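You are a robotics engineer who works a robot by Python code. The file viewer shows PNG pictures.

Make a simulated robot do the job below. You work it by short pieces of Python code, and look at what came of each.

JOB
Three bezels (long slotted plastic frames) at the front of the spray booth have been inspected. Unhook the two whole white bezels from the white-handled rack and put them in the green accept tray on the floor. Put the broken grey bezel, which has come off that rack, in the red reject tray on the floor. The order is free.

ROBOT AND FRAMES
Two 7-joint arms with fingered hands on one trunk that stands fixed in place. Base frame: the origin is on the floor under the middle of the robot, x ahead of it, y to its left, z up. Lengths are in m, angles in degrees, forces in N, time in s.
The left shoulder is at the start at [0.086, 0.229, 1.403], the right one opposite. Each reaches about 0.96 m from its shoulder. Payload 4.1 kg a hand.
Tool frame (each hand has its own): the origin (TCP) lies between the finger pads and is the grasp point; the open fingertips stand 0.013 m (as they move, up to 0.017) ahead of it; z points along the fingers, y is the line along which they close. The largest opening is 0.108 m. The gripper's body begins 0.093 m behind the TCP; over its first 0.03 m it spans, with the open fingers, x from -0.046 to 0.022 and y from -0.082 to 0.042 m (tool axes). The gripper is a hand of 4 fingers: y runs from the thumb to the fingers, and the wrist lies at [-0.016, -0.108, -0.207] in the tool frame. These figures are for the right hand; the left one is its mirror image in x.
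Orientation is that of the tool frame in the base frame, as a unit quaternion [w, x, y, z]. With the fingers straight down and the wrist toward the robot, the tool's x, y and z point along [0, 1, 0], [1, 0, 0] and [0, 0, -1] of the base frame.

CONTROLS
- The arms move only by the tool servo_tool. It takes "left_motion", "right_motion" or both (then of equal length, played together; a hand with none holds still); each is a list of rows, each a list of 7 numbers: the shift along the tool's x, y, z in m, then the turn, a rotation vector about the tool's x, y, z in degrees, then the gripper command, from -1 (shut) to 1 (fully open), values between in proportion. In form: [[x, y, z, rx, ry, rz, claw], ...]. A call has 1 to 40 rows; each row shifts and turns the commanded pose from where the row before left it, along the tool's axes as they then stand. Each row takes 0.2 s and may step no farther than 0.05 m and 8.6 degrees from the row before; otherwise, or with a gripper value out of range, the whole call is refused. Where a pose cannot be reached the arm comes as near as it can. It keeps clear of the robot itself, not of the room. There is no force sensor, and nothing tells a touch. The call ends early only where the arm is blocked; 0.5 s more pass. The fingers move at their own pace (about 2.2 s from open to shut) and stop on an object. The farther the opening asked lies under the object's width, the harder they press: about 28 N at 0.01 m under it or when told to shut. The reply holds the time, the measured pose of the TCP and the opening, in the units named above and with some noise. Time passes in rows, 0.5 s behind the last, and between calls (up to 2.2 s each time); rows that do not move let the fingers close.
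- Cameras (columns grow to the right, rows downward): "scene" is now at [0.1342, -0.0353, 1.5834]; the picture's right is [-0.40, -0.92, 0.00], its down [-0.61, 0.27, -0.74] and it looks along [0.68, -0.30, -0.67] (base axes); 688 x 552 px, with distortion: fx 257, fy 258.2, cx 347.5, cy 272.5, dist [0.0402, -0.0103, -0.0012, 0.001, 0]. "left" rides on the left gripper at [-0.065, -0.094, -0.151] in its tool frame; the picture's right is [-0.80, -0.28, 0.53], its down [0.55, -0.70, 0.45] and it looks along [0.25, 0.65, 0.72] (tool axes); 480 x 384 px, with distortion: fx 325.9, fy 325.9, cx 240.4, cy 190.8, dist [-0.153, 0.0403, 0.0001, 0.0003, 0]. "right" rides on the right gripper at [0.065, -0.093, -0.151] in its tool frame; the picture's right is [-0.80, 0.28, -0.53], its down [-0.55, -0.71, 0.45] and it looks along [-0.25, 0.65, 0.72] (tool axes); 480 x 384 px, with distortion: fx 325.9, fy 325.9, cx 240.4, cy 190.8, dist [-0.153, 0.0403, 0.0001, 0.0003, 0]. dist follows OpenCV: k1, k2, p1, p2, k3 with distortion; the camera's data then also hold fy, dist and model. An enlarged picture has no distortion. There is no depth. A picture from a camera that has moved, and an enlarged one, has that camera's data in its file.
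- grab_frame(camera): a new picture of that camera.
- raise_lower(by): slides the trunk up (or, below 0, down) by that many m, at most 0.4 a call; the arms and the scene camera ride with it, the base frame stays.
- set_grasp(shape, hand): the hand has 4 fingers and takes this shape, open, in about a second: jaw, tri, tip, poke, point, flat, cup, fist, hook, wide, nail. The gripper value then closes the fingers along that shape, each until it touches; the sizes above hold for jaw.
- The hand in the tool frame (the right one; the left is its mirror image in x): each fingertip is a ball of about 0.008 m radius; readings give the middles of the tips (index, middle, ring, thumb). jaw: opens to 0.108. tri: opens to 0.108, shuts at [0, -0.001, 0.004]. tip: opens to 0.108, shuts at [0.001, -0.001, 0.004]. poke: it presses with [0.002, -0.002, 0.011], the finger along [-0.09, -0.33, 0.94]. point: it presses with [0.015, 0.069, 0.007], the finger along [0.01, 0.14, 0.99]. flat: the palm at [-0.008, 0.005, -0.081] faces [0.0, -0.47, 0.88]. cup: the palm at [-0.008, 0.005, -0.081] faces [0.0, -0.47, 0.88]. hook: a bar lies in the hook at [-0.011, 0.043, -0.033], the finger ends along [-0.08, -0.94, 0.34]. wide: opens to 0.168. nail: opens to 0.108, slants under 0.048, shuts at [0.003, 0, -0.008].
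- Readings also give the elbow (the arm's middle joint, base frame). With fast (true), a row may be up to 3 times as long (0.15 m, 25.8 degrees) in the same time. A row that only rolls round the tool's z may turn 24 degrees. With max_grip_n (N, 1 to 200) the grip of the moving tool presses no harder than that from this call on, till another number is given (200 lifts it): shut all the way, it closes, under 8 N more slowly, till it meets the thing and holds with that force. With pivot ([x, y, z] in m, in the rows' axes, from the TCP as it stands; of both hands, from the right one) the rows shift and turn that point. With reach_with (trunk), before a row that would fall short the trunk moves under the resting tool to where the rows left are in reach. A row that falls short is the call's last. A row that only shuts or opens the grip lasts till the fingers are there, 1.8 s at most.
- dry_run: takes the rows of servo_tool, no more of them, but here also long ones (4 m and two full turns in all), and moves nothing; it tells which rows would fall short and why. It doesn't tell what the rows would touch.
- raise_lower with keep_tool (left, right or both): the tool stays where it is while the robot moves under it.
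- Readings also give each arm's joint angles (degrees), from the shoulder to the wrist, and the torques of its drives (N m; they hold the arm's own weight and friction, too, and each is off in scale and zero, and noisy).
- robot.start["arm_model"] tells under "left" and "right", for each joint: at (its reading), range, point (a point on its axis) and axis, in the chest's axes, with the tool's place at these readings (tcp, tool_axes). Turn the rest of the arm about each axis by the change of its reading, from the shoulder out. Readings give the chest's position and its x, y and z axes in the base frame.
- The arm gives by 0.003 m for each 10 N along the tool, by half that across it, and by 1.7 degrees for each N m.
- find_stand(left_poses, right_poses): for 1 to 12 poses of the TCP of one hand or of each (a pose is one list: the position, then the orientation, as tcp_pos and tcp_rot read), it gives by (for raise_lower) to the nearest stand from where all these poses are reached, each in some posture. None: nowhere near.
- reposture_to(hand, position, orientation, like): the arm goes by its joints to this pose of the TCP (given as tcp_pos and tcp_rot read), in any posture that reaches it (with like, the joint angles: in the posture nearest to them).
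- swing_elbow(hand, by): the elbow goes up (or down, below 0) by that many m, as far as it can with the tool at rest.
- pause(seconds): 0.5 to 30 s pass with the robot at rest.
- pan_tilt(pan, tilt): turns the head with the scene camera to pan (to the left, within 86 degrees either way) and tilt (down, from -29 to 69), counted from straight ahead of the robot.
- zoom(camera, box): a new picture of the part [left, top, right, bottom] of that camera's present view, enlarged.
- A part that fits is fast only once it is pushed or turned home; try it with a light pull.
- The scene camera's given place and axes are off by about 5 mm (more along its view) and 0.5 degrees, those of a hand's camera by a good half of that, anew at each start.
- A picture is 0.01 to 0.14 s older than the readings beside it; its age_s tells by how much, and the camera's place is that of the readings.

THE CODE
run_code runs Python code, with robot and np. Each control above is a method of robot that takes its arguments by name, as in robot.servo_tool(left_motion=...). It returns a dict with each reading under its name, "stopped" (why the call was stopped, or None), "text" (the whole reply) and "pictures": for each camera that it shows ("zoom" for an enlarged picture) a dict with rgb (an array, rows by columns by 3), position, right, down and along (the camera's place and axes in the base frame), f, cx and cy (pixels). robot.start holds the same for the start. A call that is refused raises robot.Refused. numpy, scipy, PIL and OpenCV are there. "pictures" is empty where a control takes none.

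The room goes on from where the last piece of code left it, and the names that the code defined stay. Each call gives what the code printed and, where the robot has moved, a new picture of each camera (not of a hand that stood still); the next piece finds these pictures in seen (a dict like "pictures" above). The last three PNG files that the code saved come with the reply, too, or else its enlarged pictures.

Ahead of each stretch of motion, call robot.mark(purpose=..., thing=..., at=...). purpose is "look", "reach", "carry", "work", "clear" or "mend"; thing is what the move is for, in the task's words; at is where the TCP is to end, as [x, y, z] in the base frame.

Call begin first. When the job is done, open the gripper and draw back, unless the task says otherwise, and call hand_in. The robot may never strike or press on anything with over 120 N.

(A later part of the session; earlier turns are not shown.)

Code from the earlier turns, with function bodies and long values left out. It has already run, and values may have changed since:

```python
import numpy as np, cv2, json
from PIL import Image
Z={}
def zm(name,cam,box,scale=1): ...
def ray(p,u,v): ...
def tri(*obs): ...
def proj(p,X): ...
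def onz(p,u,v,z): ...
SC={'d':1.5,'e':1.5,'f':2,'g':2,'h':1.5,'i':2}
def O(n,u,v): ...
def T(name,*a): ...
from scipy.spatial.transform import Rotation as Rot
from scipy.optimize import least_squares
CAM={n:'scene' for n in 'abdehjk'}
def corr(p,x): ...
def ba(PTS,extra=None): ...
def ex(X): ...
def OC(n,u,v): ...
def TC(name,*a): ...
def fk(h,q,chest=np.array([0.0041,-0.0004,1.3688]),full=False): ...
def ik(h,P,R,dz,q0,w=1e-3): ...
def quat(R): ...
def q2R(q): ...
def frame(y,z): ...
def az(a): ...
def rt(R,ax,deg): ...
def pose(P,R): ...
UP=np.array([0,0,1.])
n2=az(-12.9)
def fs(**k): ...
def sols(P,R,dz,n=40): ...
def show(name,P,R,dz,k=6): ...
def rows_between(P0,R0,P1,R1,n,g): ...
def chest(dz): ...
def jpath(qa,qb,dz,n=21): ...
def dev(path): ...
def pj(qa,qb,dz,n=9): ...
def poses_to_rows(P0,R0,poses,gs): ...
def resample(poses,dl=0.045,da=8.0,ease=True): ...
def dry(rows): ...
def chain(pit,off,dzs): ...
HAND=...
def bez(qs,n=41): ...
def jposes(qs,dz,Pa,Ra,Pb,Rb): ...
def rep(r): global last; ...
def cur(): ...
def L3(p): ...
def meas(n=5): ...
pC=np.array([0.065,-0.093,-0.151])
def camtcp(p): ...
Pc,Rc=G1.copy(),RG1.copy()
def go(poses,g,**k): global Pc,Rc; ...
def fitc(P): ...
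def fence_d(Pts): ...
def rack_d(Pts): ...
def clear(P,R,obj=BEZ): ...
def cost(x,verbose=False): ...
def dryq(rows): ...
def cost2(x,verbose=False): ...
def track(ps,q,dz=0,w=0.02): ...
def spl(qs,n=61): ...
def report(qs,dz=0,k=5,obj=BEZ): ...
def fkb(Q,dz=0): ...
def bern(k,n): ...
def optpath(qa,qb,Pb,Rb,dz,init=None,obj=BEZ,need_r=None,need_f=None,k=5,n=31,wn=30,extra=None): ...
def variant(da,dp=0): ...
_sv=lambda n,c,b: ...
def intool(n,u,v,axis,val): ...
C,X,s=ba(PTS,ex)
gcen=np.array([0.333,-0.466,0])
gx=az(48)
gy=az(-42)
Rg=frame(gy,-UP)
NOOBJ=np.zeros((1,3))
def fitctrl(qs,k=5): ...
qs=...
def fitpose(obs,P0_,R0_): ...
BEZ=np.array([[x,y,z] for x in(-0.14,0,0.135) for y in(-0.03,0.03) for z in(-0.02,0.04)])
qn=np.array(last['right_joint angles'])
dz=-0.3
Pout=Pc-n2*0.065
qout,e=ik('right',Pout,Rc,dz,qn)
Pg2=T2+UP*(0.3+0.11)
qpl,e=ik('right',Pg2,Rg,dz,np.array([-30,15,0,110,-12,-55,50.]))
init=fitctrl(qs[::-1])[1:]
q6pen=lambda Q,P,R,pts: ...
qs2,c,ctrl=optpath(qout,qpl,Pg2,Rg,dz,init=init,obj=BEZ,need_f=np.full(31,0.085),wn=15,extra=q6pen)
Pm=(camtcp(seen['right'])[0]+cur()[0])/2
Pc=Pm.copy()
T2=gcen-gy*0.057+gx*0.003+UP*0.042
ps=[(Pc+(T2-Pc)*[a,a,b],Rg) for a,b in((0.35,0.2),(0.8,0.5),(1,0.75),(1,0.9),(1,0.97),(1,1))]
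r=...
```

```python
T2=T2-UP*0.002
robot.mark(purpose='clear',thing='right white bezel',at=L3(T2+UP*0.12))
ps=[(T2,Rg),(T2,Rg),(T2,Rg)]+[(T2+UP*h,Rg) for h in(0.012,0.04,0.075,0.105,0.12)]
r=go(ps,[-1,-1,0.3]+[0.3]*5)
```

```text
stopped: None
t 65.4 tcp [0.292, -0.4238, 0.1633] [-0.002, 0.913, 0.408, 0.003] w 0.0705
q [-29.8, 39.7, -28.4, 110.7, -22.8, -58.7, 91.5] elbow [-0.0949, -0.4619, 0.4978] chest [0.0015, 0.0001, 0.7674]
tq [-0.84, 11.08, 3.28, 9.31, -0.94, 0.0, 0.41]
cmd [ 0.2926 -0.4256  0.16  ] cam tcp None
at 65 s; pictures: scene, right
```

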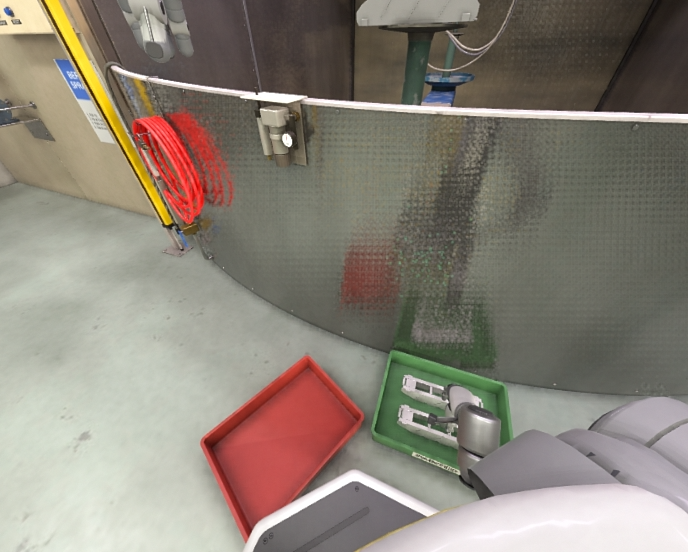

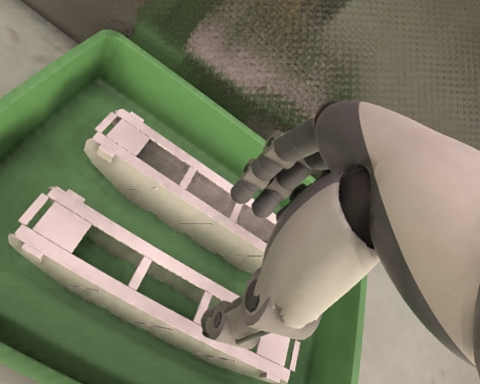

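```python
SC['G3']=1.5;CAM['G3']='scene'
zm('G3','scene',[345,0,495,60],1.5)
Image.fromarray(Z['G2']['rgb']).resize((1032,822),Image.LANCZOS).save('G2.png')
Gl=X['Gnl'].copy();gs=X['Gnr']-Gl;gs[2]=0;print(np.linalg.norm(gs));gs/=np.linalg.norm(gs);gn=np.cross(UP,gs);print(gs,gn);Gl[2]=0
for n in X:
    if n[0]=='G': print(n,'s %.4f n %.4f z %.4f'%((X[n]-Gl)@gs,(X[n]-Gl)@gn,X[n][2]))
pp=TC('post foot',('h',565,330),('w',572,130)) if False else None
def postline():
    o1,d1=ray(*OC('h',585,200));o2,d2=ray(*OC('u',572,738));o3,d3=ray(*OC('u2',605,750))
    A=[];b=[]
    for o,d in((o1,d1),(o2,d2),(o3,d3)):
        nn=np.array([-d[1],d[0]]);nn/=np.linalg.norm(nn);A.append(nn);b.append(nn@o[:2])
    return np.linalg.lstsq(np.array(A),np.array(b),rcond=None)[0]
pl=np.r_[postline(),0];print('post',pl,(pl-Gl)@gs,(pl-Gl)@gn)
post2=np.array([0.869,-0.558,0])
def ring_d(Pts):
    Pts=np.atleast_2d(Pts);r=np.linalg.norm(Pts[:,:2]-post2[:2],axis=1)
    return np.hypot(np.maximum(r-0.2,0),np.maximum(np.maximum(1.279-Pts[:,2],Pts[:,2]-1.54),0))
def armclear(q,dz):
    P,R,pts,J=fkb(q,dz);P,R,pts=P[0],R[0],pts[0];a5=J[0,3:,4];fe=pts[4]+a5*((pts[5]-pts[4])@a5)
    cam=P+R@pC
    return dict(wr=ring_d(pts[5])[0]-0.06,fa=ring_d(fe)[0]-0.05,cam=ring_d(cam)[0]-0.025,fence=fence_d(np.linspace(pts[4],fe,8)).min()-0.05,el=fence_d(pts[[3]])[0]-0.07)
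def greyR(lean,tilt): return Rot.from_rotvec(gs*np.radians(tilt)).as_matrix()@rt(frame(gn,-UP),'y',lean)
print(greyR(30,15)[:,2]@gn,greyR(30,15)[:,2]@gs)
for lean,tilt in[(20,15),(20,25),(30,0),(30,10),(30,15),(30,20),(35,15)]:
    R=greyR(lean,tilt);G=Gl+gs*0.155+UP*1.037
    q,e=ik('right',G,R,-0.3,np.array([55,40,-10,80,30,-60,70.]));q2_,e2=ik('right',G+UP*0.055+gs*0.04-gn*0.005,R,-0.3,q)
    print(lean,tilt,q.round(),round(e,4),{k:round(float(v),3) for k,v in armclear(q,-0.3).items()},{k:round(float(v),3) for k,v in armclear(q2_,-0.3).items()})
```

```text
G3 1215.9 12.7 1297.5 (548, 688, 3)
0.26712642990890884
[-0.7125 -0.7017  0.    ] [ 0.7017 -0.7125  0.    ]
Gfp1 s 0.0543 n 0.0468 z 1.0609
Gfp2 s 0.1072 n 0.0458 z 1.0619
Gnp1 s 0.0544 n -0.0026 z 1.0571
Gnl s 0.0000 n 0.0000 z 1.0231
Gnn1 s 0.0804 n -0.0024 z 1.0578
Gnp2 s 0.2072 n -0.0029 z 1.0595
Gbar s 0.2537 n 0.0456 z 1.0406
GbarL s 0.0223 n 0.0451 z 1.0382
Gnr s 0.2671 n 0.0000 z 1.0269
Gbr s 0.2622 n -0.0027 z 1.0047
Gbl s 0.0061 n -0.0026 z 1.0018
Gnn2 s 0.1252 n -0.0033 z 1.0584
Gnn3 s 0.1687 n -0.0025 z 1.0586
Gfp3 s 0.1196 n 0.0475 z 1.0483
post [ 0.87   -0.5613  0.    ] 0.1456116326144465 0.0796559471800143
0.22414386804201333 -0.4999999999999999
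20 15 [ 54.  53. -16.  83.  26. -82.  63.] 0.0 {'wr': 0.04, 'fa': 0.093, 'cam': 0.083, 'fence': 0.117, 'el': 0.105} {'wr': 0.022, 'fa': 0.062, 'cam': 0.031, 'fence': 0.153, 'el': 0.12}
20 25 [ 49.  52. -16.  88.  17. -76.  65.] 0.0 {'wr': 0.077, 'fa': 0.134, 'cam': 0.111, 'fence': 0.097, 'el': 0.098} {'wr': 0.054, 'fa': 0.099, 'cam': 0.062, 'fence': 0.131, 'el': 0.11}
30 0 [ 57.  52. -10.  75.  40. -85.  63.] 0.0 {'wr': 0.014, 'fa': 0.048, 'cam': 0.054, 'fence': 0.132, 'el': 0.112} {'wr': 0.0, 'fa': 0.026, 'cam': -0.001, 'fence': 0.17, 'el': 0.13}
30 10 [ 52.  53. -10.  83.  33. -79.  65.] 0.0 {'wr': 0.044, 'fa': 0.087, 'cam': 0.072, 'fence': 0.112, 'el': 0.102} {'wr': 0.027, 'fa': 0.06, 'cam': 0.019, 'fence': 0.148, 'el': 0.117}
30 15 [ 49.  53. -10.  86.  29. -75.  66.] 0.0 {'wr': 0.06, 'fa': 0.106, 'cam': 0.084, 'fence': 0.103, 'el': 0.099} {'wr': 0.042, 'fa': 0.077, 'cam': 0.034, 'fence': 0.138, 'el': 0.112}
30 20 [ 47.  53. -10.  88.  25. -72.  66.] 0.0 {'wr': 0.077, 'fa': 0.125, 'cam': 0.097, 'fence': 0.094, 'el': 0.098} {'wr': 0.056, 'fa': 0.094, 'cam': 0.049, 'fence': 0.128, 'el': 0.109}
35 15 [ 47.  52.  -7.  87.  31. -72.  66.] 0.0 {'wr': 0.072, 'fa': 0.114, 'cam': 0.086, 'fence': 0.095, 'el': 0.098} {'wr': 0.053, 'fa': 0.086, 'cam': 0.038, 'fence': 0.13, 'el': 0.109}
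at 65 s; pictures: z_G3.png, G2.png
```

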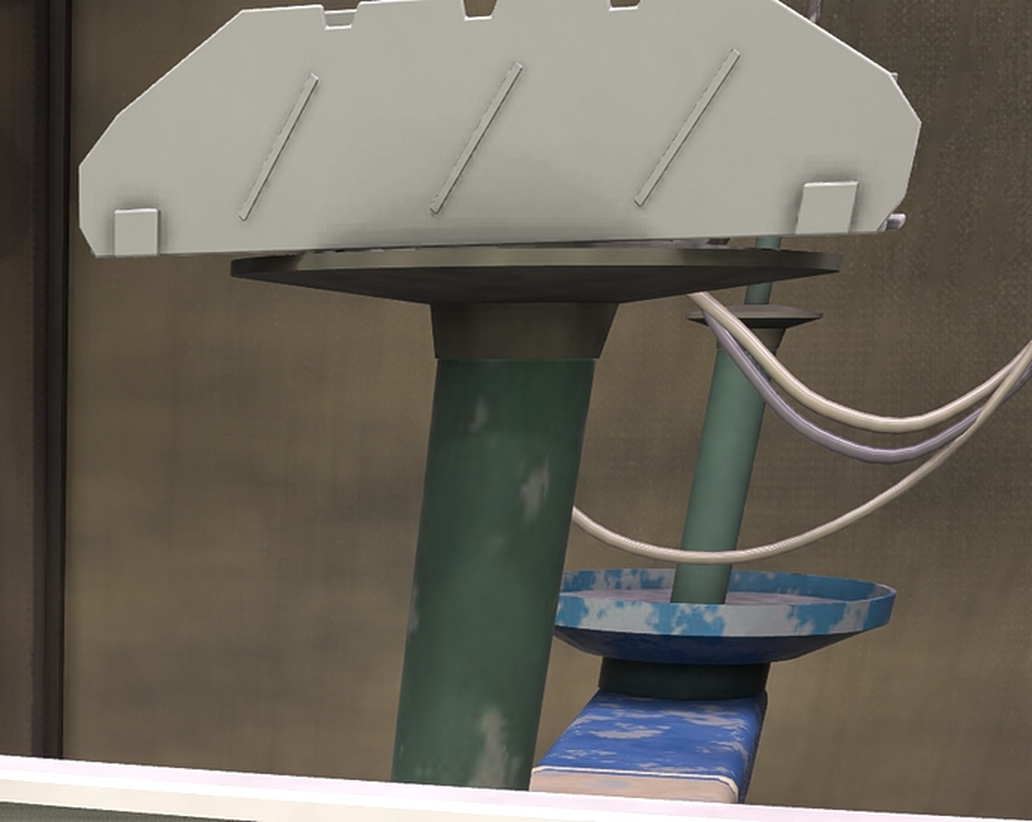

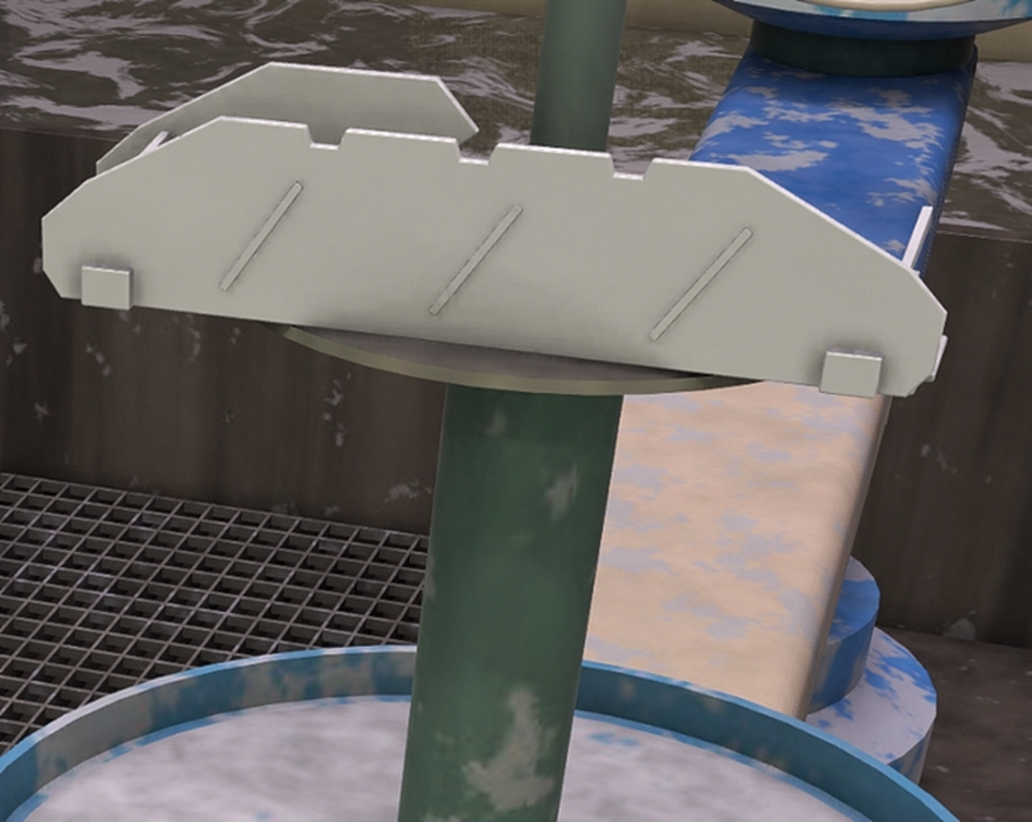

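```python
dz=-0.3
RG3=greyR(25,15);G3=Gl+gs*0.15-gn*0.0015+UP*1.036
Ppre3=G3+UP*0.058+gs*0.035-gn*0.012
qn=np.array(last['right_joint angles'])
qb,e=ik('right',Ppre3,RG3,dz,np.array([55,50,-12,90,28,-80,66.]));print(qb.round(),armclear(qb,dz))
HAND_open=HAND.copy()
HAND=np.array([[x,y,0.012] for x in(-0.037,0.018) for y in(-0.04,0.045)]+[[x,y,-0.05] for x in(-0.051,0.025) for y in(-0.07,0.065)]+[[x,y,-0.12] for x in(-0.051,0.025) for y in(-0.082,0.045)]+[[0.085,-0.093,-0.151],[0,0,0]])
rack_old=rack_d
def rack_d(Pts):
    r=np.linalg.norm(Pts[:,:2]-post2[:2],axis=1)
    d2=np.hypot(np.maximum(r-0.17,0),np.maximum(np.maximum(1.0-Pts[:,2],Pts[:,2]-1.062),0))
    d3=np.hypot(np.maximum(r-0.2,0),np.maximum(Pts[:,2]-0.86,0))
    return np.minimum(np.minimum(ring_d(Pts),d2),d3)
def ext(Q,P,R,pts):
    return np.r_[0.03*np.maximum(Q[:,5]+25,0)+0.03*np.maximum(-100-Q[:,5],0),20*np.maximum(0.09-ring_d(pts[:,5]),0)]
# initial guess: up in front of the fence, then over it
way=[(Pc+UP*0.3,Rc),(np.array([0.40,-0.38,0.72]),rt(Rg,'x',10)),(np.array([0.50,-0.40,0.96]),RG3),(np.array([0.65,-0.47,1.07]),RG3),(Ppre3,RG3)]
ini=[qn]+[t[0] for t in track(resample(way,ease=False),qn,dz)]
nr=np.minimum(0.008+0.008*np.arange(31)[::-1],0.08)
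qs3,c,ctrl=optpath(qn,qb,Ppre3,RG3,dz,init=fitctrl(ini)[1:],obj=NOOBJ,need_r=nr,need_f=np.full(31,0.09),wn=15,extra=ext);print(c);report(qs3,dz,5,NOOBJ)
Pm=(camtcp(seen['right'])[0]+cur()[0])/2;print(Pm,Pc);Pc=Pm.copy()
psG=resample(jposes(qs3,dz,Pc+UP*0.3,Rc,Ppre3,RG3))
tr=track(psG+[(G3,RG3),(G3+UP*0.02,RG3)],qn,dz)
for q,e in tr[-12:]: print(q.round(),{k:round(float(v),3) for k,v in armclear(q,dz).items()})
print('min',{k:round(min(armclear(q,dz)[k] for q,e in tr),3) for k in ('wr','fa','cam','fence','el')})
dry(poses_to_rows(Pc+UP*0.3,Rc,psG+[(G3,RG3),(G3+UP*0.02,RG3),(G3+UP*0.02-gn*0.08,RG3)],-0.37));
```

```text
[ 54.  56. -10.  88.  32. -85.  62.] {'wr': np.float64(0.03254051763350364), 'fa': np.float64(0.07219694995025597), 'cam': np.float64(0.032211793150812316), 'fence': np.float64(0.14564507201775378), 'el': np.float64(0.11381949500386557)}
1.3420862335559067
[ 0.3  -0.42  0.46] [ 0.01  0.   -1.  ] [-30.  40. -28. 111. -23. -59.  92.] [0.317 0.164]
[ 0.34 -0.4   0.52] [ 0.12 -0.07 -0.99] [-28.  37. -28. 118. -30. -66.  91.] [0.294 0.156]
[ 0.37 -0.38  0.59] [ 0.23 -0.16 -0.96] [-24.  34. -30. 123. -37. -75.  88.] [0.272 0.149]
[ 0.41 -0.36  0.65] [ 0.32 -0.25 -0.91] [-18.  30. -32. 127. -45. -84.  84.] [0.251 0.139]
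[ 0.44 -0.34  0.72] [ 0.42 -0.31 -0.85] [-11.  26. -34. 130. -51. -91.  79.] [0.231 0.13 ]
[ 0.48 -0.32  0.78] [ 0.51 -0.35 -0.79] [ -2.  23. -35. 132. -56. -95.  74.] [0.214 0.12 ]
[ 0.51 -0.31  0.84] [ 0.58 -0.37 -0.72] [  6.  22. -33. 132. -57. -97.  69.] [0.195 0.105]
[ 0.54 -0.31  0.9 ] [ 0.64 -0.37 -0.68] [ 15.  22. -29. 133. -53. -99.  65.] [0.181 0.086]
[ 0.58 -0.33  0.96] [ 0.66 -0.35 -0.67] [  23.   23.  -22.  132.  -45. -100.   60.] [0.157 0.098]
[ 0.61 -0.37  1.02] [ 0.66 -0.29 -0.69] [  32.   26.  -13.  129.  -32. -101.   55.] [0.106 0.099]
[ 0.65 -0.42  1.07] [ 0.63 -0.2  -0.75] [  40.   30.   -2.  123.  -16. -102.   51.] [0.052 0.136]
[ 0.7  -0.47  1.1 ] [ 0.57 -0.04 -0.82] [  49.   34.    8.  109.   -0. -100.   46.] [0.034 0.179]
[ 0.78 -0.52  1.09] [ 0.47  0.13 -0.88] [ 58.  38.  11.  84.  11. -93.  42.] [0.    0.217]
[ 0.2928 -0.4241  0.1632] [ 0.2926 -0.4256  0.16  ]
[ 18.  22. -27. 133. -51. -99.  63.] {'wr': 0.456, 'fa': 0.497, 'cam': 0.45, 'fence': 0.269, 'el': 0.259}
[  23.   23.  -23.  132.  -45. -100.   60.] {'wr': 0.415, 'fa': 0.454, 'cam': 0.408, 'fence': 0.239, 'el': 0.229}
[  28.   25.  -17.  131.  -38. -101.   57.] {'wr': 0.37, 'fa': 0.407, 'cam': 0.362, 'fence': 0.209, 'el': 0.201}
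[  33.   27.  -11.  129.  -30. -102.   55.] {'wr': 0.323, 'fa': 0.357, 'cam': 0.313, 'fence': 0.179, 'el': 0.175}
[  38.   29.   -5.  125.  -21. -102.   52.] {'wr': 0.273, 'fa': 0.305, 'cam': 0.262, 'fence': 0.152, 'el': 0.15}
[  42.   31.    1.  120.  -12. -102.   50.] {'wr': 0.22, 'fa': 0.25, 'cam': 0.209, 'fence': 0.133, 'el': 0.129}
[  47.   33.    6.  112.   -3. -101.   47.] {'wr': 0.165, 'fa': 0.193, 'cam': 0.153, 'fence': 0.123, 'el': 0.11}
[ 52.  35.  10. 102.   5. -99.  45.] {'wr': 0.109, 'fa': 0.135, 'cam': 0.097, 'fence': 0.121, 'el': 0.1}
[ 56.  37.  11.  90.  10. -95.  43.] {'wr': 0.056, 'fa': 0.079, 'cam': 0.047, 'fence': 0.125, 'el': 0.099}
[ 58.  38.  11.  84.  11. -93.  42.] {'wr': 0.033, 'fa': 0.054, 'cam': 0.032, 'fence': 0.127, 'el': 0.101}
[ 55.  34.   9.  80.   9. -85.  45.] {'wr': 0.05, 'fa': 0.08, 'cam': 0.084, 'fence': 0.095, 'el': 0.101}
[ 57.  35.   9.  79.   9. -86.  44.] {'wr': 0.034, 'fa': 0.064, 'cam': 0.064, 'fence': 0.107, 'el': 0.102}
min {'wr': np.float64(0.033), 'fa': np.float64(0.054), 'cam': np.float64(0.032), 'fence': np.float64(0.095), 'el': np.float64(0.099)}
25 rows: every row is in reach
at 65 s; pictures: scene
```

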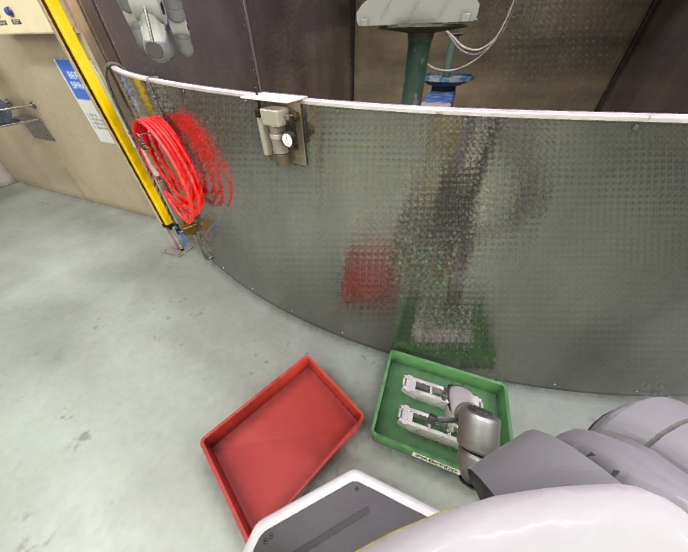

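```python
robot.mark(purpose='reach',thing='broken grey bezel',at=L3(Ppre3))
r=robot.raise_lower(by=0.3);rep(r);Pc=Pc+UP*0.3
if not r['stopped'] and np.linalg.norm(cur()[0]-Pc)<0.01:
    r=go(psG,-0.37);print(r['right_fingertips'])
    SC.update({'g2':2,'w2':1.5});CAM.update(g2='right',w2='scene')
    zm('g2','right',[0,100,400,384],2)
    zm('w2','scene',[330,10,530,210],1.5)
```

```text
stopped: None
t 69.6 tcp [0.2926, -0.4237, 0.4624] [-0.002, 0.913, 0.408, 0.003] w 0.0705
q [-29.8, 39.9, -28.6, 111.0, -22.8, -59.0, 91.8] elbow [-0.0961, -0.4599, 0.7955] chest [0.0015, -0.0009, 1.0659]
tq [-2.34, 11.99, 3.41, 10.07, -0.92, 0.01, 0.34]
stopped: None
t 74.4 tcp [0.7739, -0.5254, 1.0943] [0.034, 0.884, 0.395, 0.246] w 0.0347
q [58.8, 36.7, 13.0, 83.6, 9.9, -92.9, 40.4] elbow [0.4111, -0.4115, 0.9657] chest [0.0044, -0.0006, 1.0694]
tq [32.28, 14.22, 1.06, 8.37, -0.48, 1.15, 0.37]
cmd [ 0.7765 -0.5226  1.094 ] cam tcp None
[[0.0088, 0.0252, 0.0035], [-0.009, 0.0248, 0.0037], [-0.0273, 0.0265, -0.0005], [-0.002, -0.0246, 0.0038]]
g2 348.0 293.1 145.5 (384, 480, 3)
w2 732.4 114.2 720.9 (548, 688, 3)
at 74 s; pictures: scene, right, left, z_g2.png, z_w2.png
```

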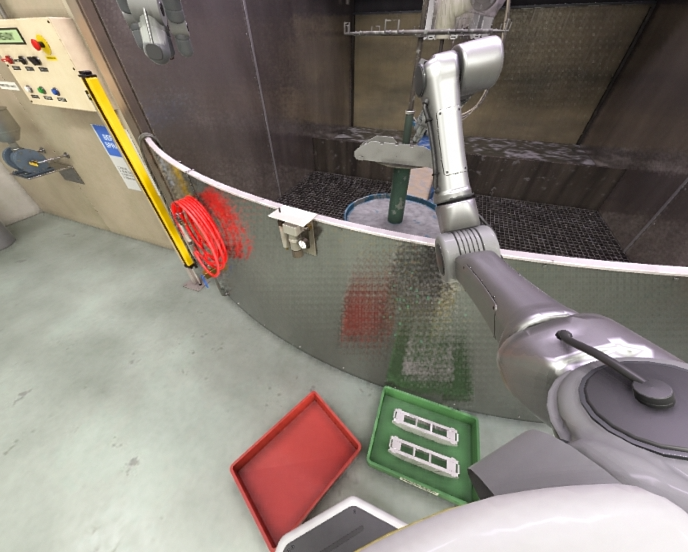

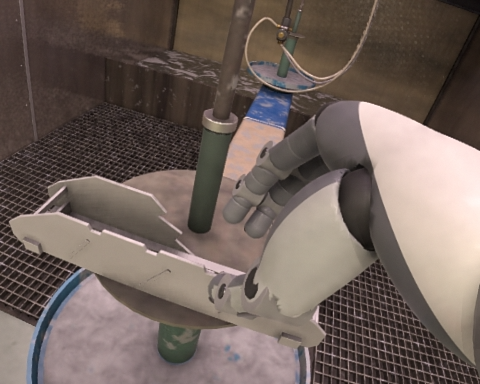

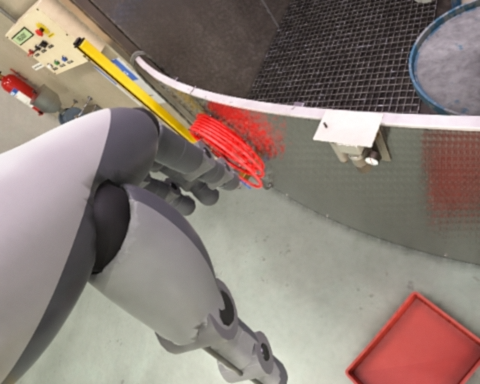

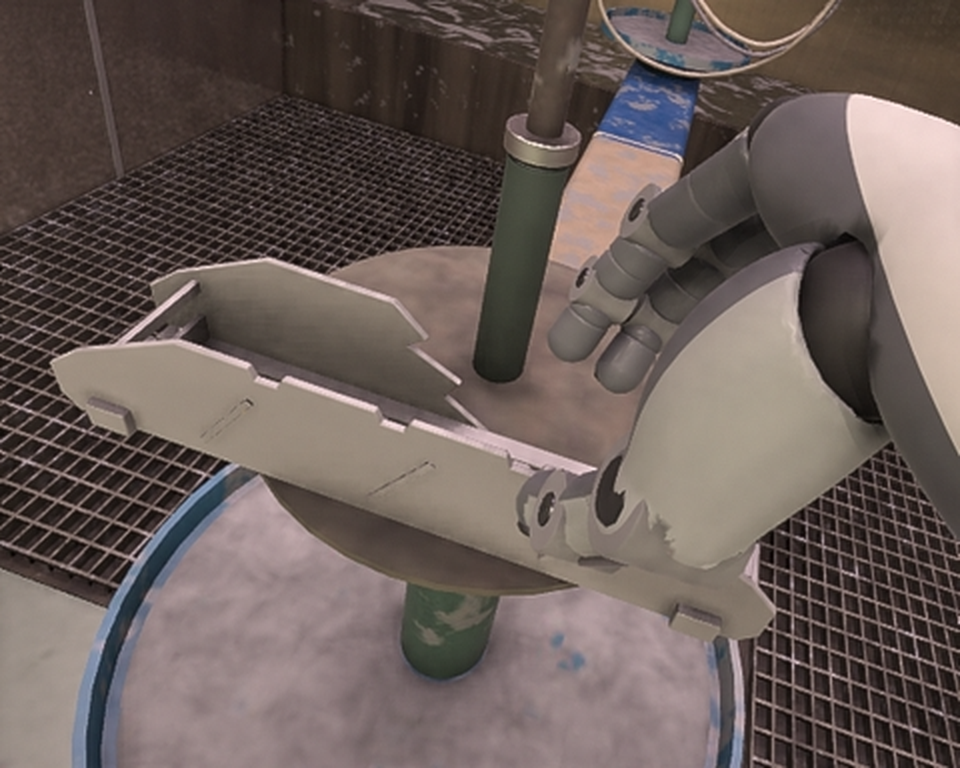

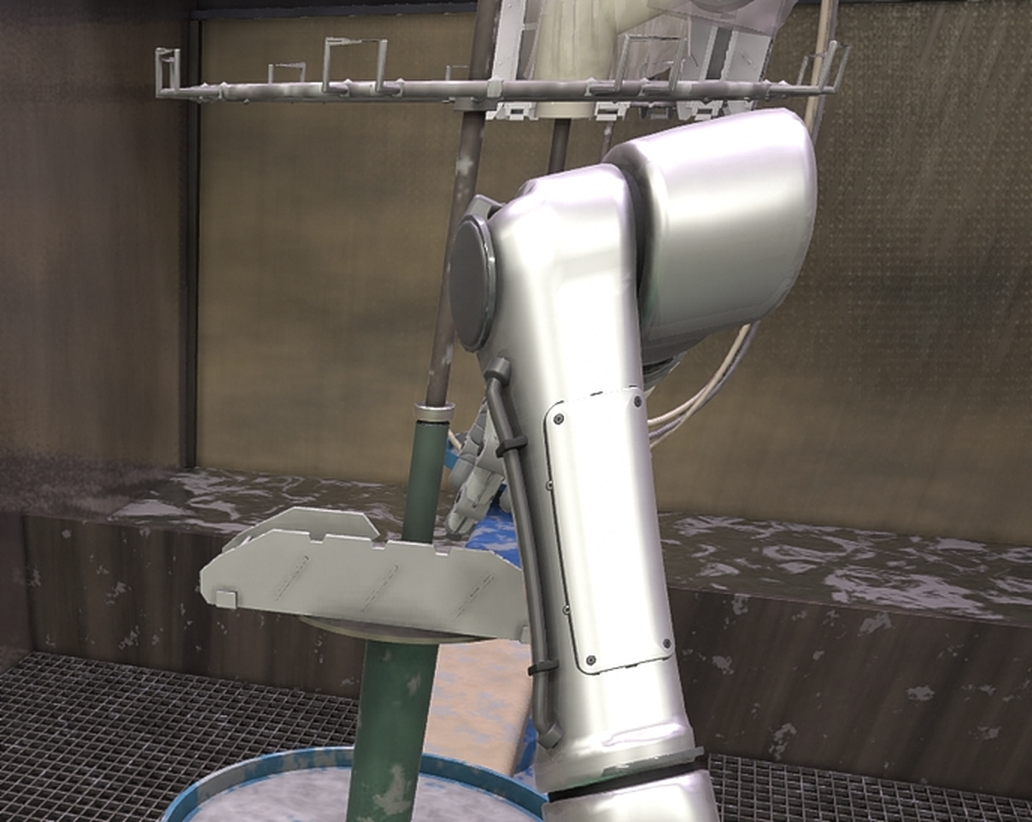

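```python
og={'Gfp1':(267,260),'Gfp2':(396,300),'Gnp1':(178,341),'Gnl':(52,361),'Gnn1':(250,366),'Gnn2':(377,407),'Gnn3':(508,451),'Gnr':(775,612),'Gbr':(757,637),'GbarL':(195,283),'Gfp3':(426,338)}
def res(x):
    r=[]
    for n,(u,v) in og.items():
        p,uu,vv=OC('g2',u,v);Xn=G3+Rot.from_rotvec(UP*x[3]).apply(X[n]-G3)+x[:3];r+=list((proj(p,Xn)[0]-[uu,vv])*2)
    return np.array(r)
print(res(np.zeros(4)).reshape(-1,2).round(1).tolist())
s=least_squares(res,np.zeros(4),x_scale=0.01,loss='soft_l1',f_scale=2);print('shift s,n,z',s.x[:3]@gs,s.x[:3]@gn,s.x[2],'yaw',np.degrees(s.x[3]),np.abs(s.fun).max())
dG=s.x[:3]
Pm,Rm=camtcp(Z['g2']);print(Pm,cur()[0],np.degrees(Rot.from_matrix(Rc.T@Rm).as_rotvec()))
for nm,u,v in[('post foot',499,363)]:
    p=onz(*OC('g2',u,v),1.002+dG[2]);print(nm,(p-Gl)@gs,(p-Gl)@gn)
o,d=ray(*OC('g2',460,382));t=(0.046+dG@gn-(o-Gl)@gn)/(d@gn);p=o+t*d;print('break tooth',(p-Gl)@gs,p[2])
o,d=ray(*OC('g2',487,428));t=(0.046+dG@gn-(o-Gl)@gn)/(d@gn);p=o+t*d;print('break end',(p-Gl)@gs,p[2])
```

```text
[[-0.9, -6.8], [-2.2, -4.3], [-4.7, -5.8], [2.2, -6.2], [-3.5, -7.5], [-3.2, -2.8], [-3.7, -3.4], [-2.4, -7.5], [-21.9, 4.1], [-2.1, -5.7], [-2.2, -6.4]]
shift s,n,z 0.0016573645990340005 -6.310226522754939e-05 -0.0013333844850449605 yaw 0.5838811541027741 18.421745608299943
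[ 0.776  -0.5255  1.0919] [ 0.7739 -0.5254  1.0943] [ 0.1585 -0.0749 -0.0834]
post foot 0.1400721972918527 0.09628670551665718
break tooth 0.1372995743760886 1.03068816325165
break end 0.1515274244814297 1.0109105847898354
at 74 s; pictures: none, as the robot has not moved
```

```python
Pc=(Pm+cur()[0])/2
G3b=G3+dG
ps=[(G3b+UP*h+gs*a+gn*b,RG3) for h,a,b in((0.048,0.027,-0.004),(0.03,0.016,-0.001),(0.012,0.006,0),(0,0,0),(0,0,0),(0,0,0))]
robot.mark(purpose='reach',thing='broken grey bezel',at=L3(G3b))
r=go(ps,[-0.37]*5+[-1],max_grip_n=20);print(r['right_fingertips'])
zm('g2','right',[0,100,400,384],2)
zm('w2','scene',[330,60,480,200],1.5)
```

```text
stopped: None
t 78.5 tcp [0.8099, -0.5069, 1.0325] [0.037, 0.885, 0.393, 0.246] w 0.0
q [55.3, 32.7, 11.0, 80.6, 6.8, -85.1, 42.9] elbow [0.4069, -0.3957, 0.9343] chest [0.0045, -0.0005, 1.0694]
tq [34.08, 15.04, 1.54, 9.92, -0.67, 0.9, 0.46]
cmd [ 0.8087 -0.5077  1.0347] cam tcp None
[[0.0081, 0.0036, 0.0056], [-0.0089, 0.0024, 0.0038], [-0.0281, 0.0003, 0.0002], [0.0007, -0.0108, 0.0036]]
g2 348.0 293.1 145.5 (384, 480, 3)
w2 1040.0 115.0 835.2 (548, 688, 3)
at 79 s; pictures: scene, right, z_g2.png, z_w2.png
```

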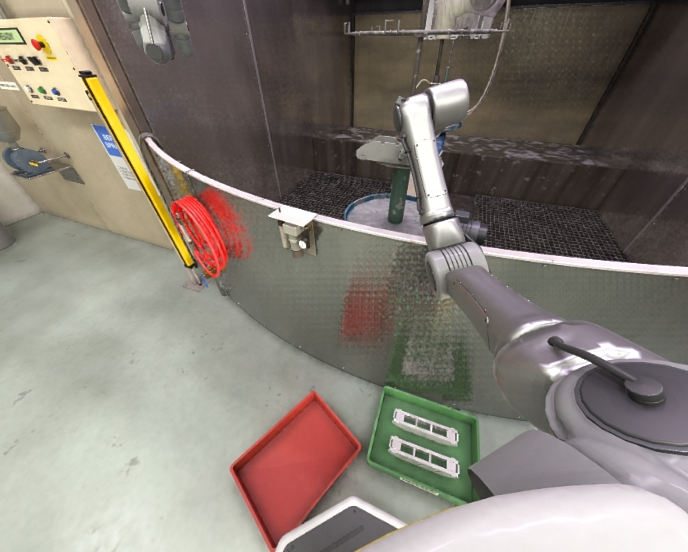

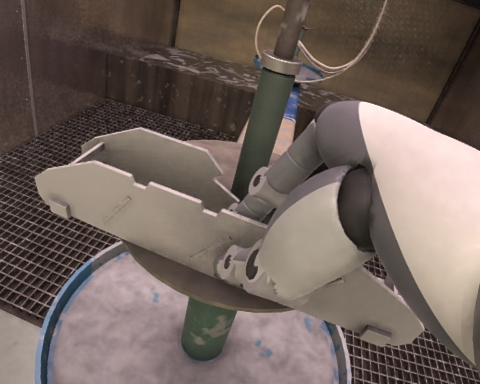

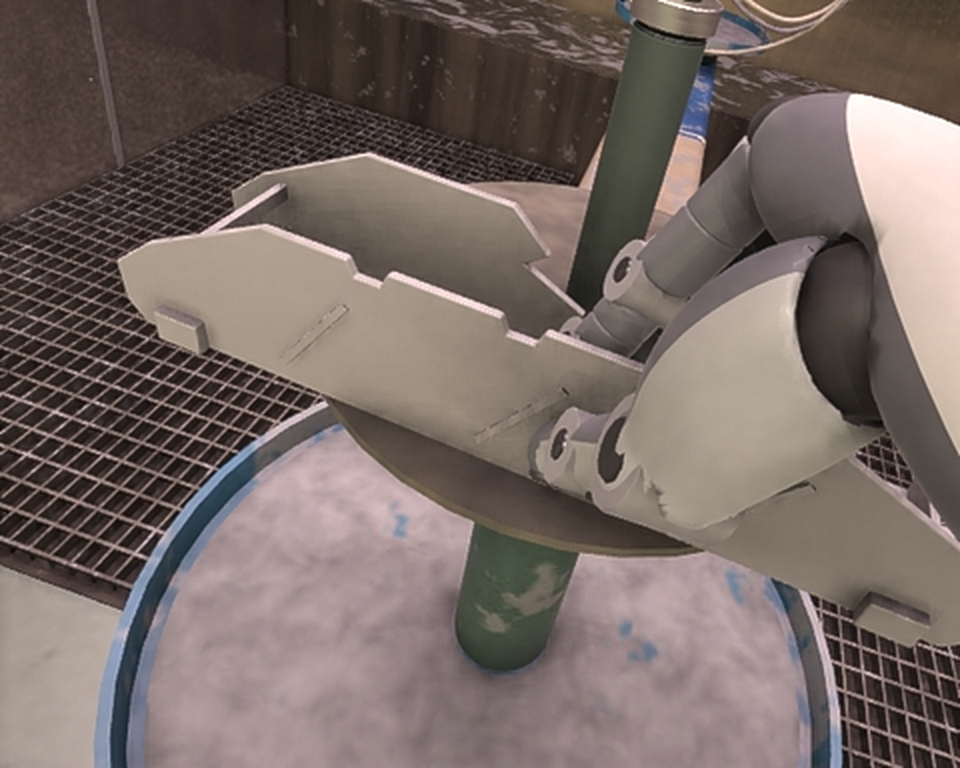

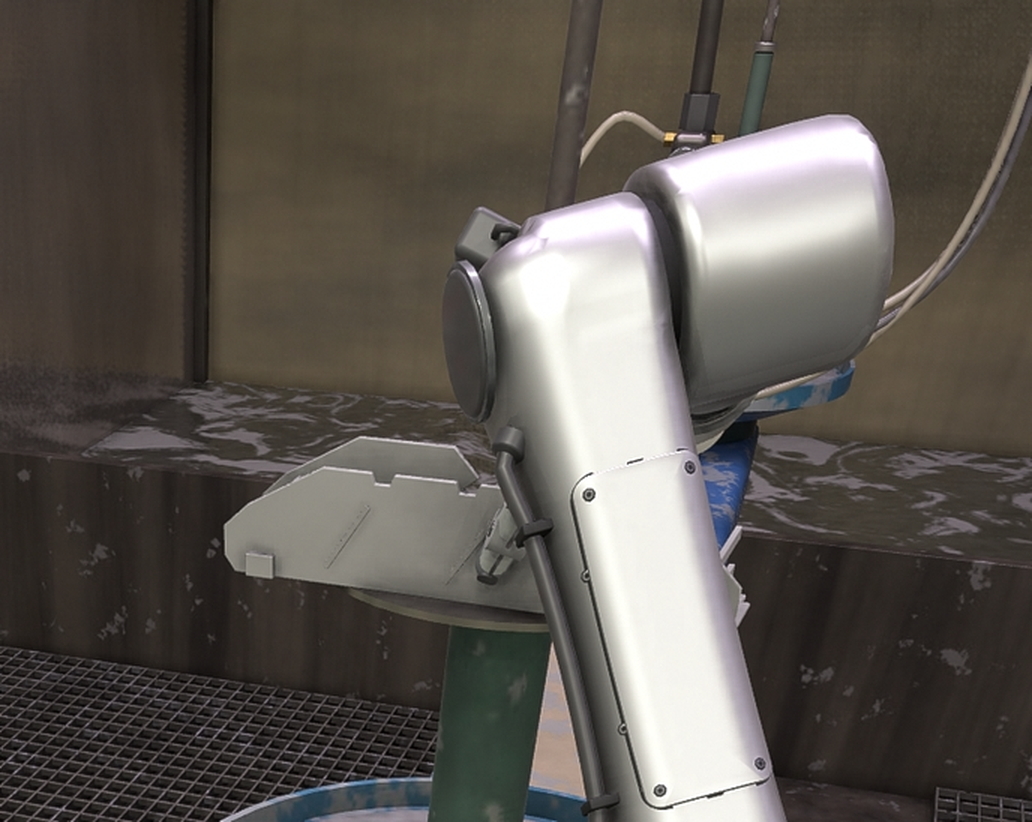

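```python
Z['right9']=seen['right'];CAM['right9']='right'
robot.mark(purpose='carry',thing='broken grey bezel',at=L3(G3b+UP*0.018-gn*0.008))
r=go([(G3b+UP*h-gn*b,RG3) for h,b in((0.005,0),(0.012,0.002),(0.018,0.008))],-1);print(r['right_fingertips'])
SC['g3']=2;CAM['g3']='right'
zm('g3','right',[0,100,440,384],2)
zm('w2','scene',[330,60,480,200],1.5)
```

```text
stopped: None
t 79.6 tcp [0.8042, -0.5, 1.0513] [0.037, 0.885, 0.393, 0.246] w 0.0
q [56.8, 32.8, 10.8, 81.6, 6.6, -87.7, 43.0] elbow [0.4108, -0.3907, 0.9451] chest [0.0046, -0.0004, 1.0694]
tq [34.78, 15.14, 1.54, 9.33, -0.55, 1.19, 0.4]
cmd [ 0.8031 -0.502   1.0527] cam tcp None
[[0.0081, 0.0036, 0.0056], [-0.0089, 0.0024, 0.0038], [-0.0281, 0.0003, 0.0002], [0.0007, -0.0108, 0.0036]]
g3 314.5 264.8 168.5 (384, 480, 3)
w2 1040.0 115.0 835.2 (548, 688, 3)
at 80 s; pictures: scene, right, z_g3.png, z_w2.png
```

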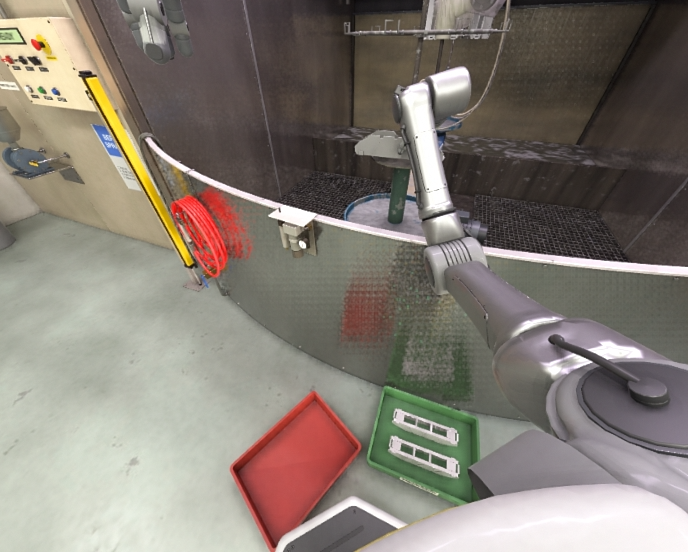

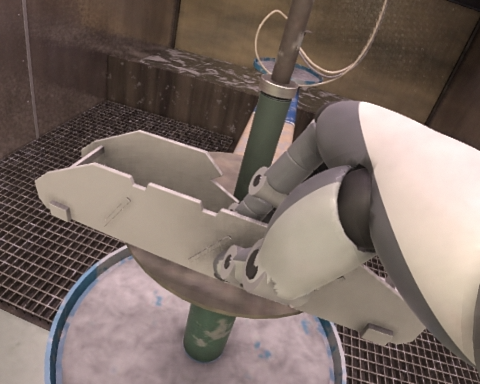

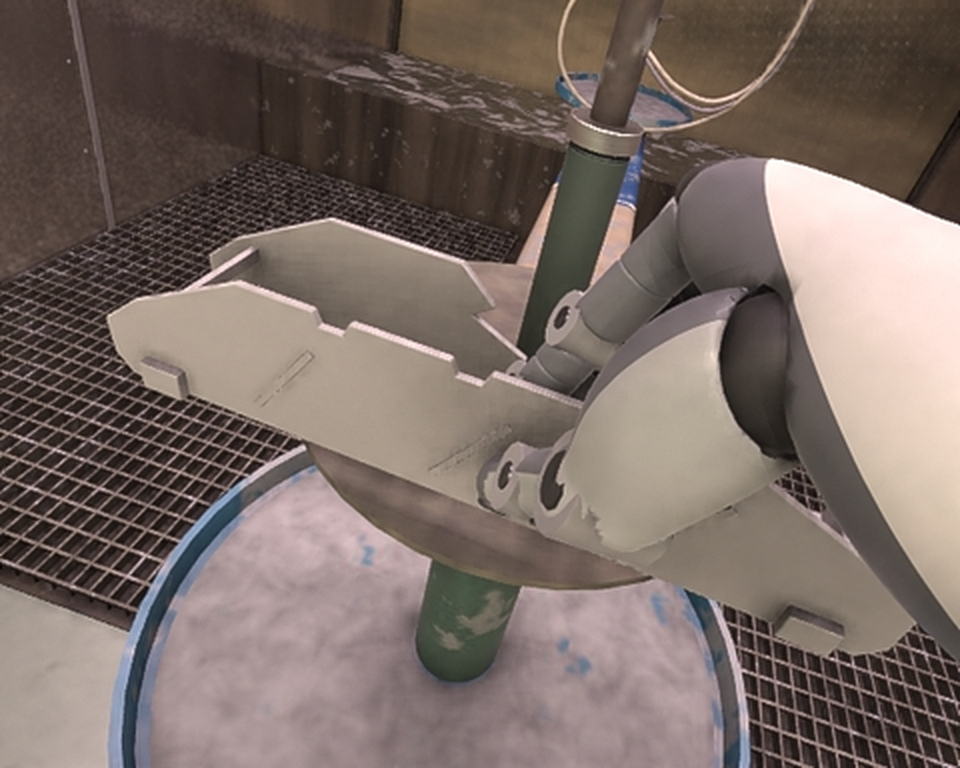

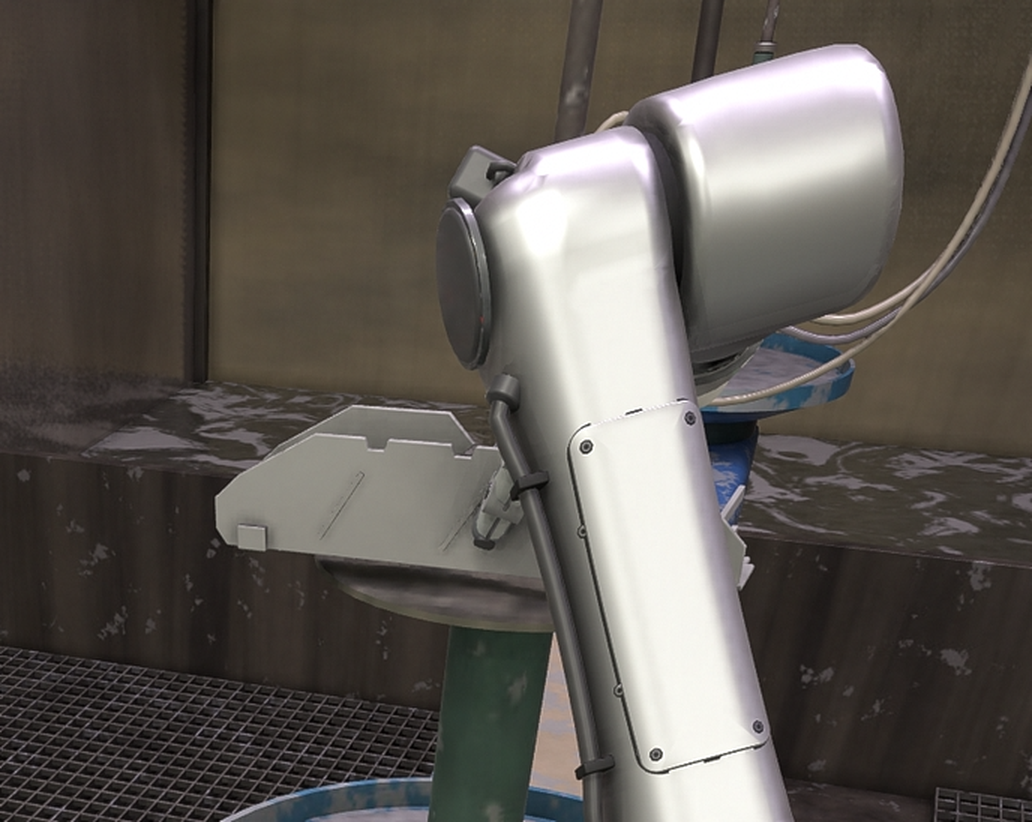

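```python
def greyfit(im,og):
    Pm,Rm=camtcp(Z[im])
    def res(x):
        r=[]
        for n,(u,v) in og.items():
            p,uu,vv=OC(im,u,v);Xn=Pm+Rm@RG3.T@(Rot.from_rotvec(x[3:]).apply(X[n]-G3)+x[:3]);r+=list((proj(p,Xn)[0]-[uu,vv])*2)
        return np.array(r)
    s=least_squares(res,np.zeros(6),x_scale=0.01,loss='soft_l1',f_scale=2)
    print('shift s,n,z',s.x[:3]@gs,s.x[:3]@gn,s.x[2],'rot about s,n,z',np.degrees([s.x[3:]@gs,s.x[3:]@gn,s.x[5]]),np.abs(s.fun).max());return s.x
xg=greyfit('g3',{'Gfp1':(329,219),'Gfp2':(466,263),'Gnp1':(241,282),'Gnl':(109,317),'Gnn1':(315,309),'Gnn2':(451,357),'GbarL':(257,250),'Gfp3':(493,305),'Gbr':(890,648),'Gbl':(137,369)})
corn=np.array([Gl+gs*a+gn*b+UP*(h+0.0028*a/0.26) for a in(0,0.07,0.14,0.2,0.268) for b in(-0.007,0.052) for h in(1.0015,1.058 if 0.05<a<0.21 else 1.04)])
GOBJ=(Rot.from_rotvec(xg[3:]).apply(corn-G3)+xg[:3])@RG3   # in the tool frame
low=GOBJ[0::2]
# level the face
u_,s_,vt=np.linalg.svd(low-low.mean(0));nrm=vt[2]*np.sign(vt[2]@(RG3.T@UP));lng=vt[0]*np.sign(vt[0]@(RG3.T@gs))
rc=(X['red2']+X['red3'])/2;rc[2]=0;rl=X['red1']-X['red3'];rl[2]=0;rl/=np.linalg.norm(rl);rn=np.cross(UP,rl);print(rc,rl,rn)
RR=np.stack([rl,rn,UP],1)@np.stack([lng,np.cross(nrm,lng),nrm],1).T
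T3=rc+rn*0.025+rl*0.0+UP*0.005-RR@low.mean(0);print('T3',T3,RR[:,2])
qn=np.array(last['right_joint angles'])
for dzp in(-0.62,-0.66,-0.7):
    q,e=ik('right',T3,RR,dzp,np.array([10,10,20,70,-20,-40,60.]));pts=fkb(q,dzp)[2][0];print(dzp,q.round(),round(e,4),pts[3].round(2),pts[5].round(2))
fs(right_poses=[pose(T3,RR)])
```

```text
shift s,n,z 0.0011679190211935195 -0.0013475049254564964 0.004727729308430158 rot about s,n,z [-0.9532 -2.8503 -4.5113] 21.26960196072082
[0.4786 0.03   0.    ] [ 0.3593 -0.9332  0.    ] [ 0.9332  0.3593 -0.    ]
T3 [0.4855 0.0185 0.0333] [ 0.0221  0.536  -0.8439]
-0.62 [  9.   9. -50.  50. -26.  13.  70.] 0.0 [ 0.15 -0.28  0.38] [ 0.39 -0.15  0.17]
-0.66 [ 10.  17. -58.  65. -14.   2.  65.] 0.0 [ 0.16 -0.32  0.34] [ 0.39 -0.15  0.17]
-0.7 [ 10.  21. -60.  78.  -3.  -7.  58.] 0.0 [ 0.16 -0.35  0.31] [ 0.39 -0.15  0.17]
by: -0.5
at 80 s; pictures: scene
```

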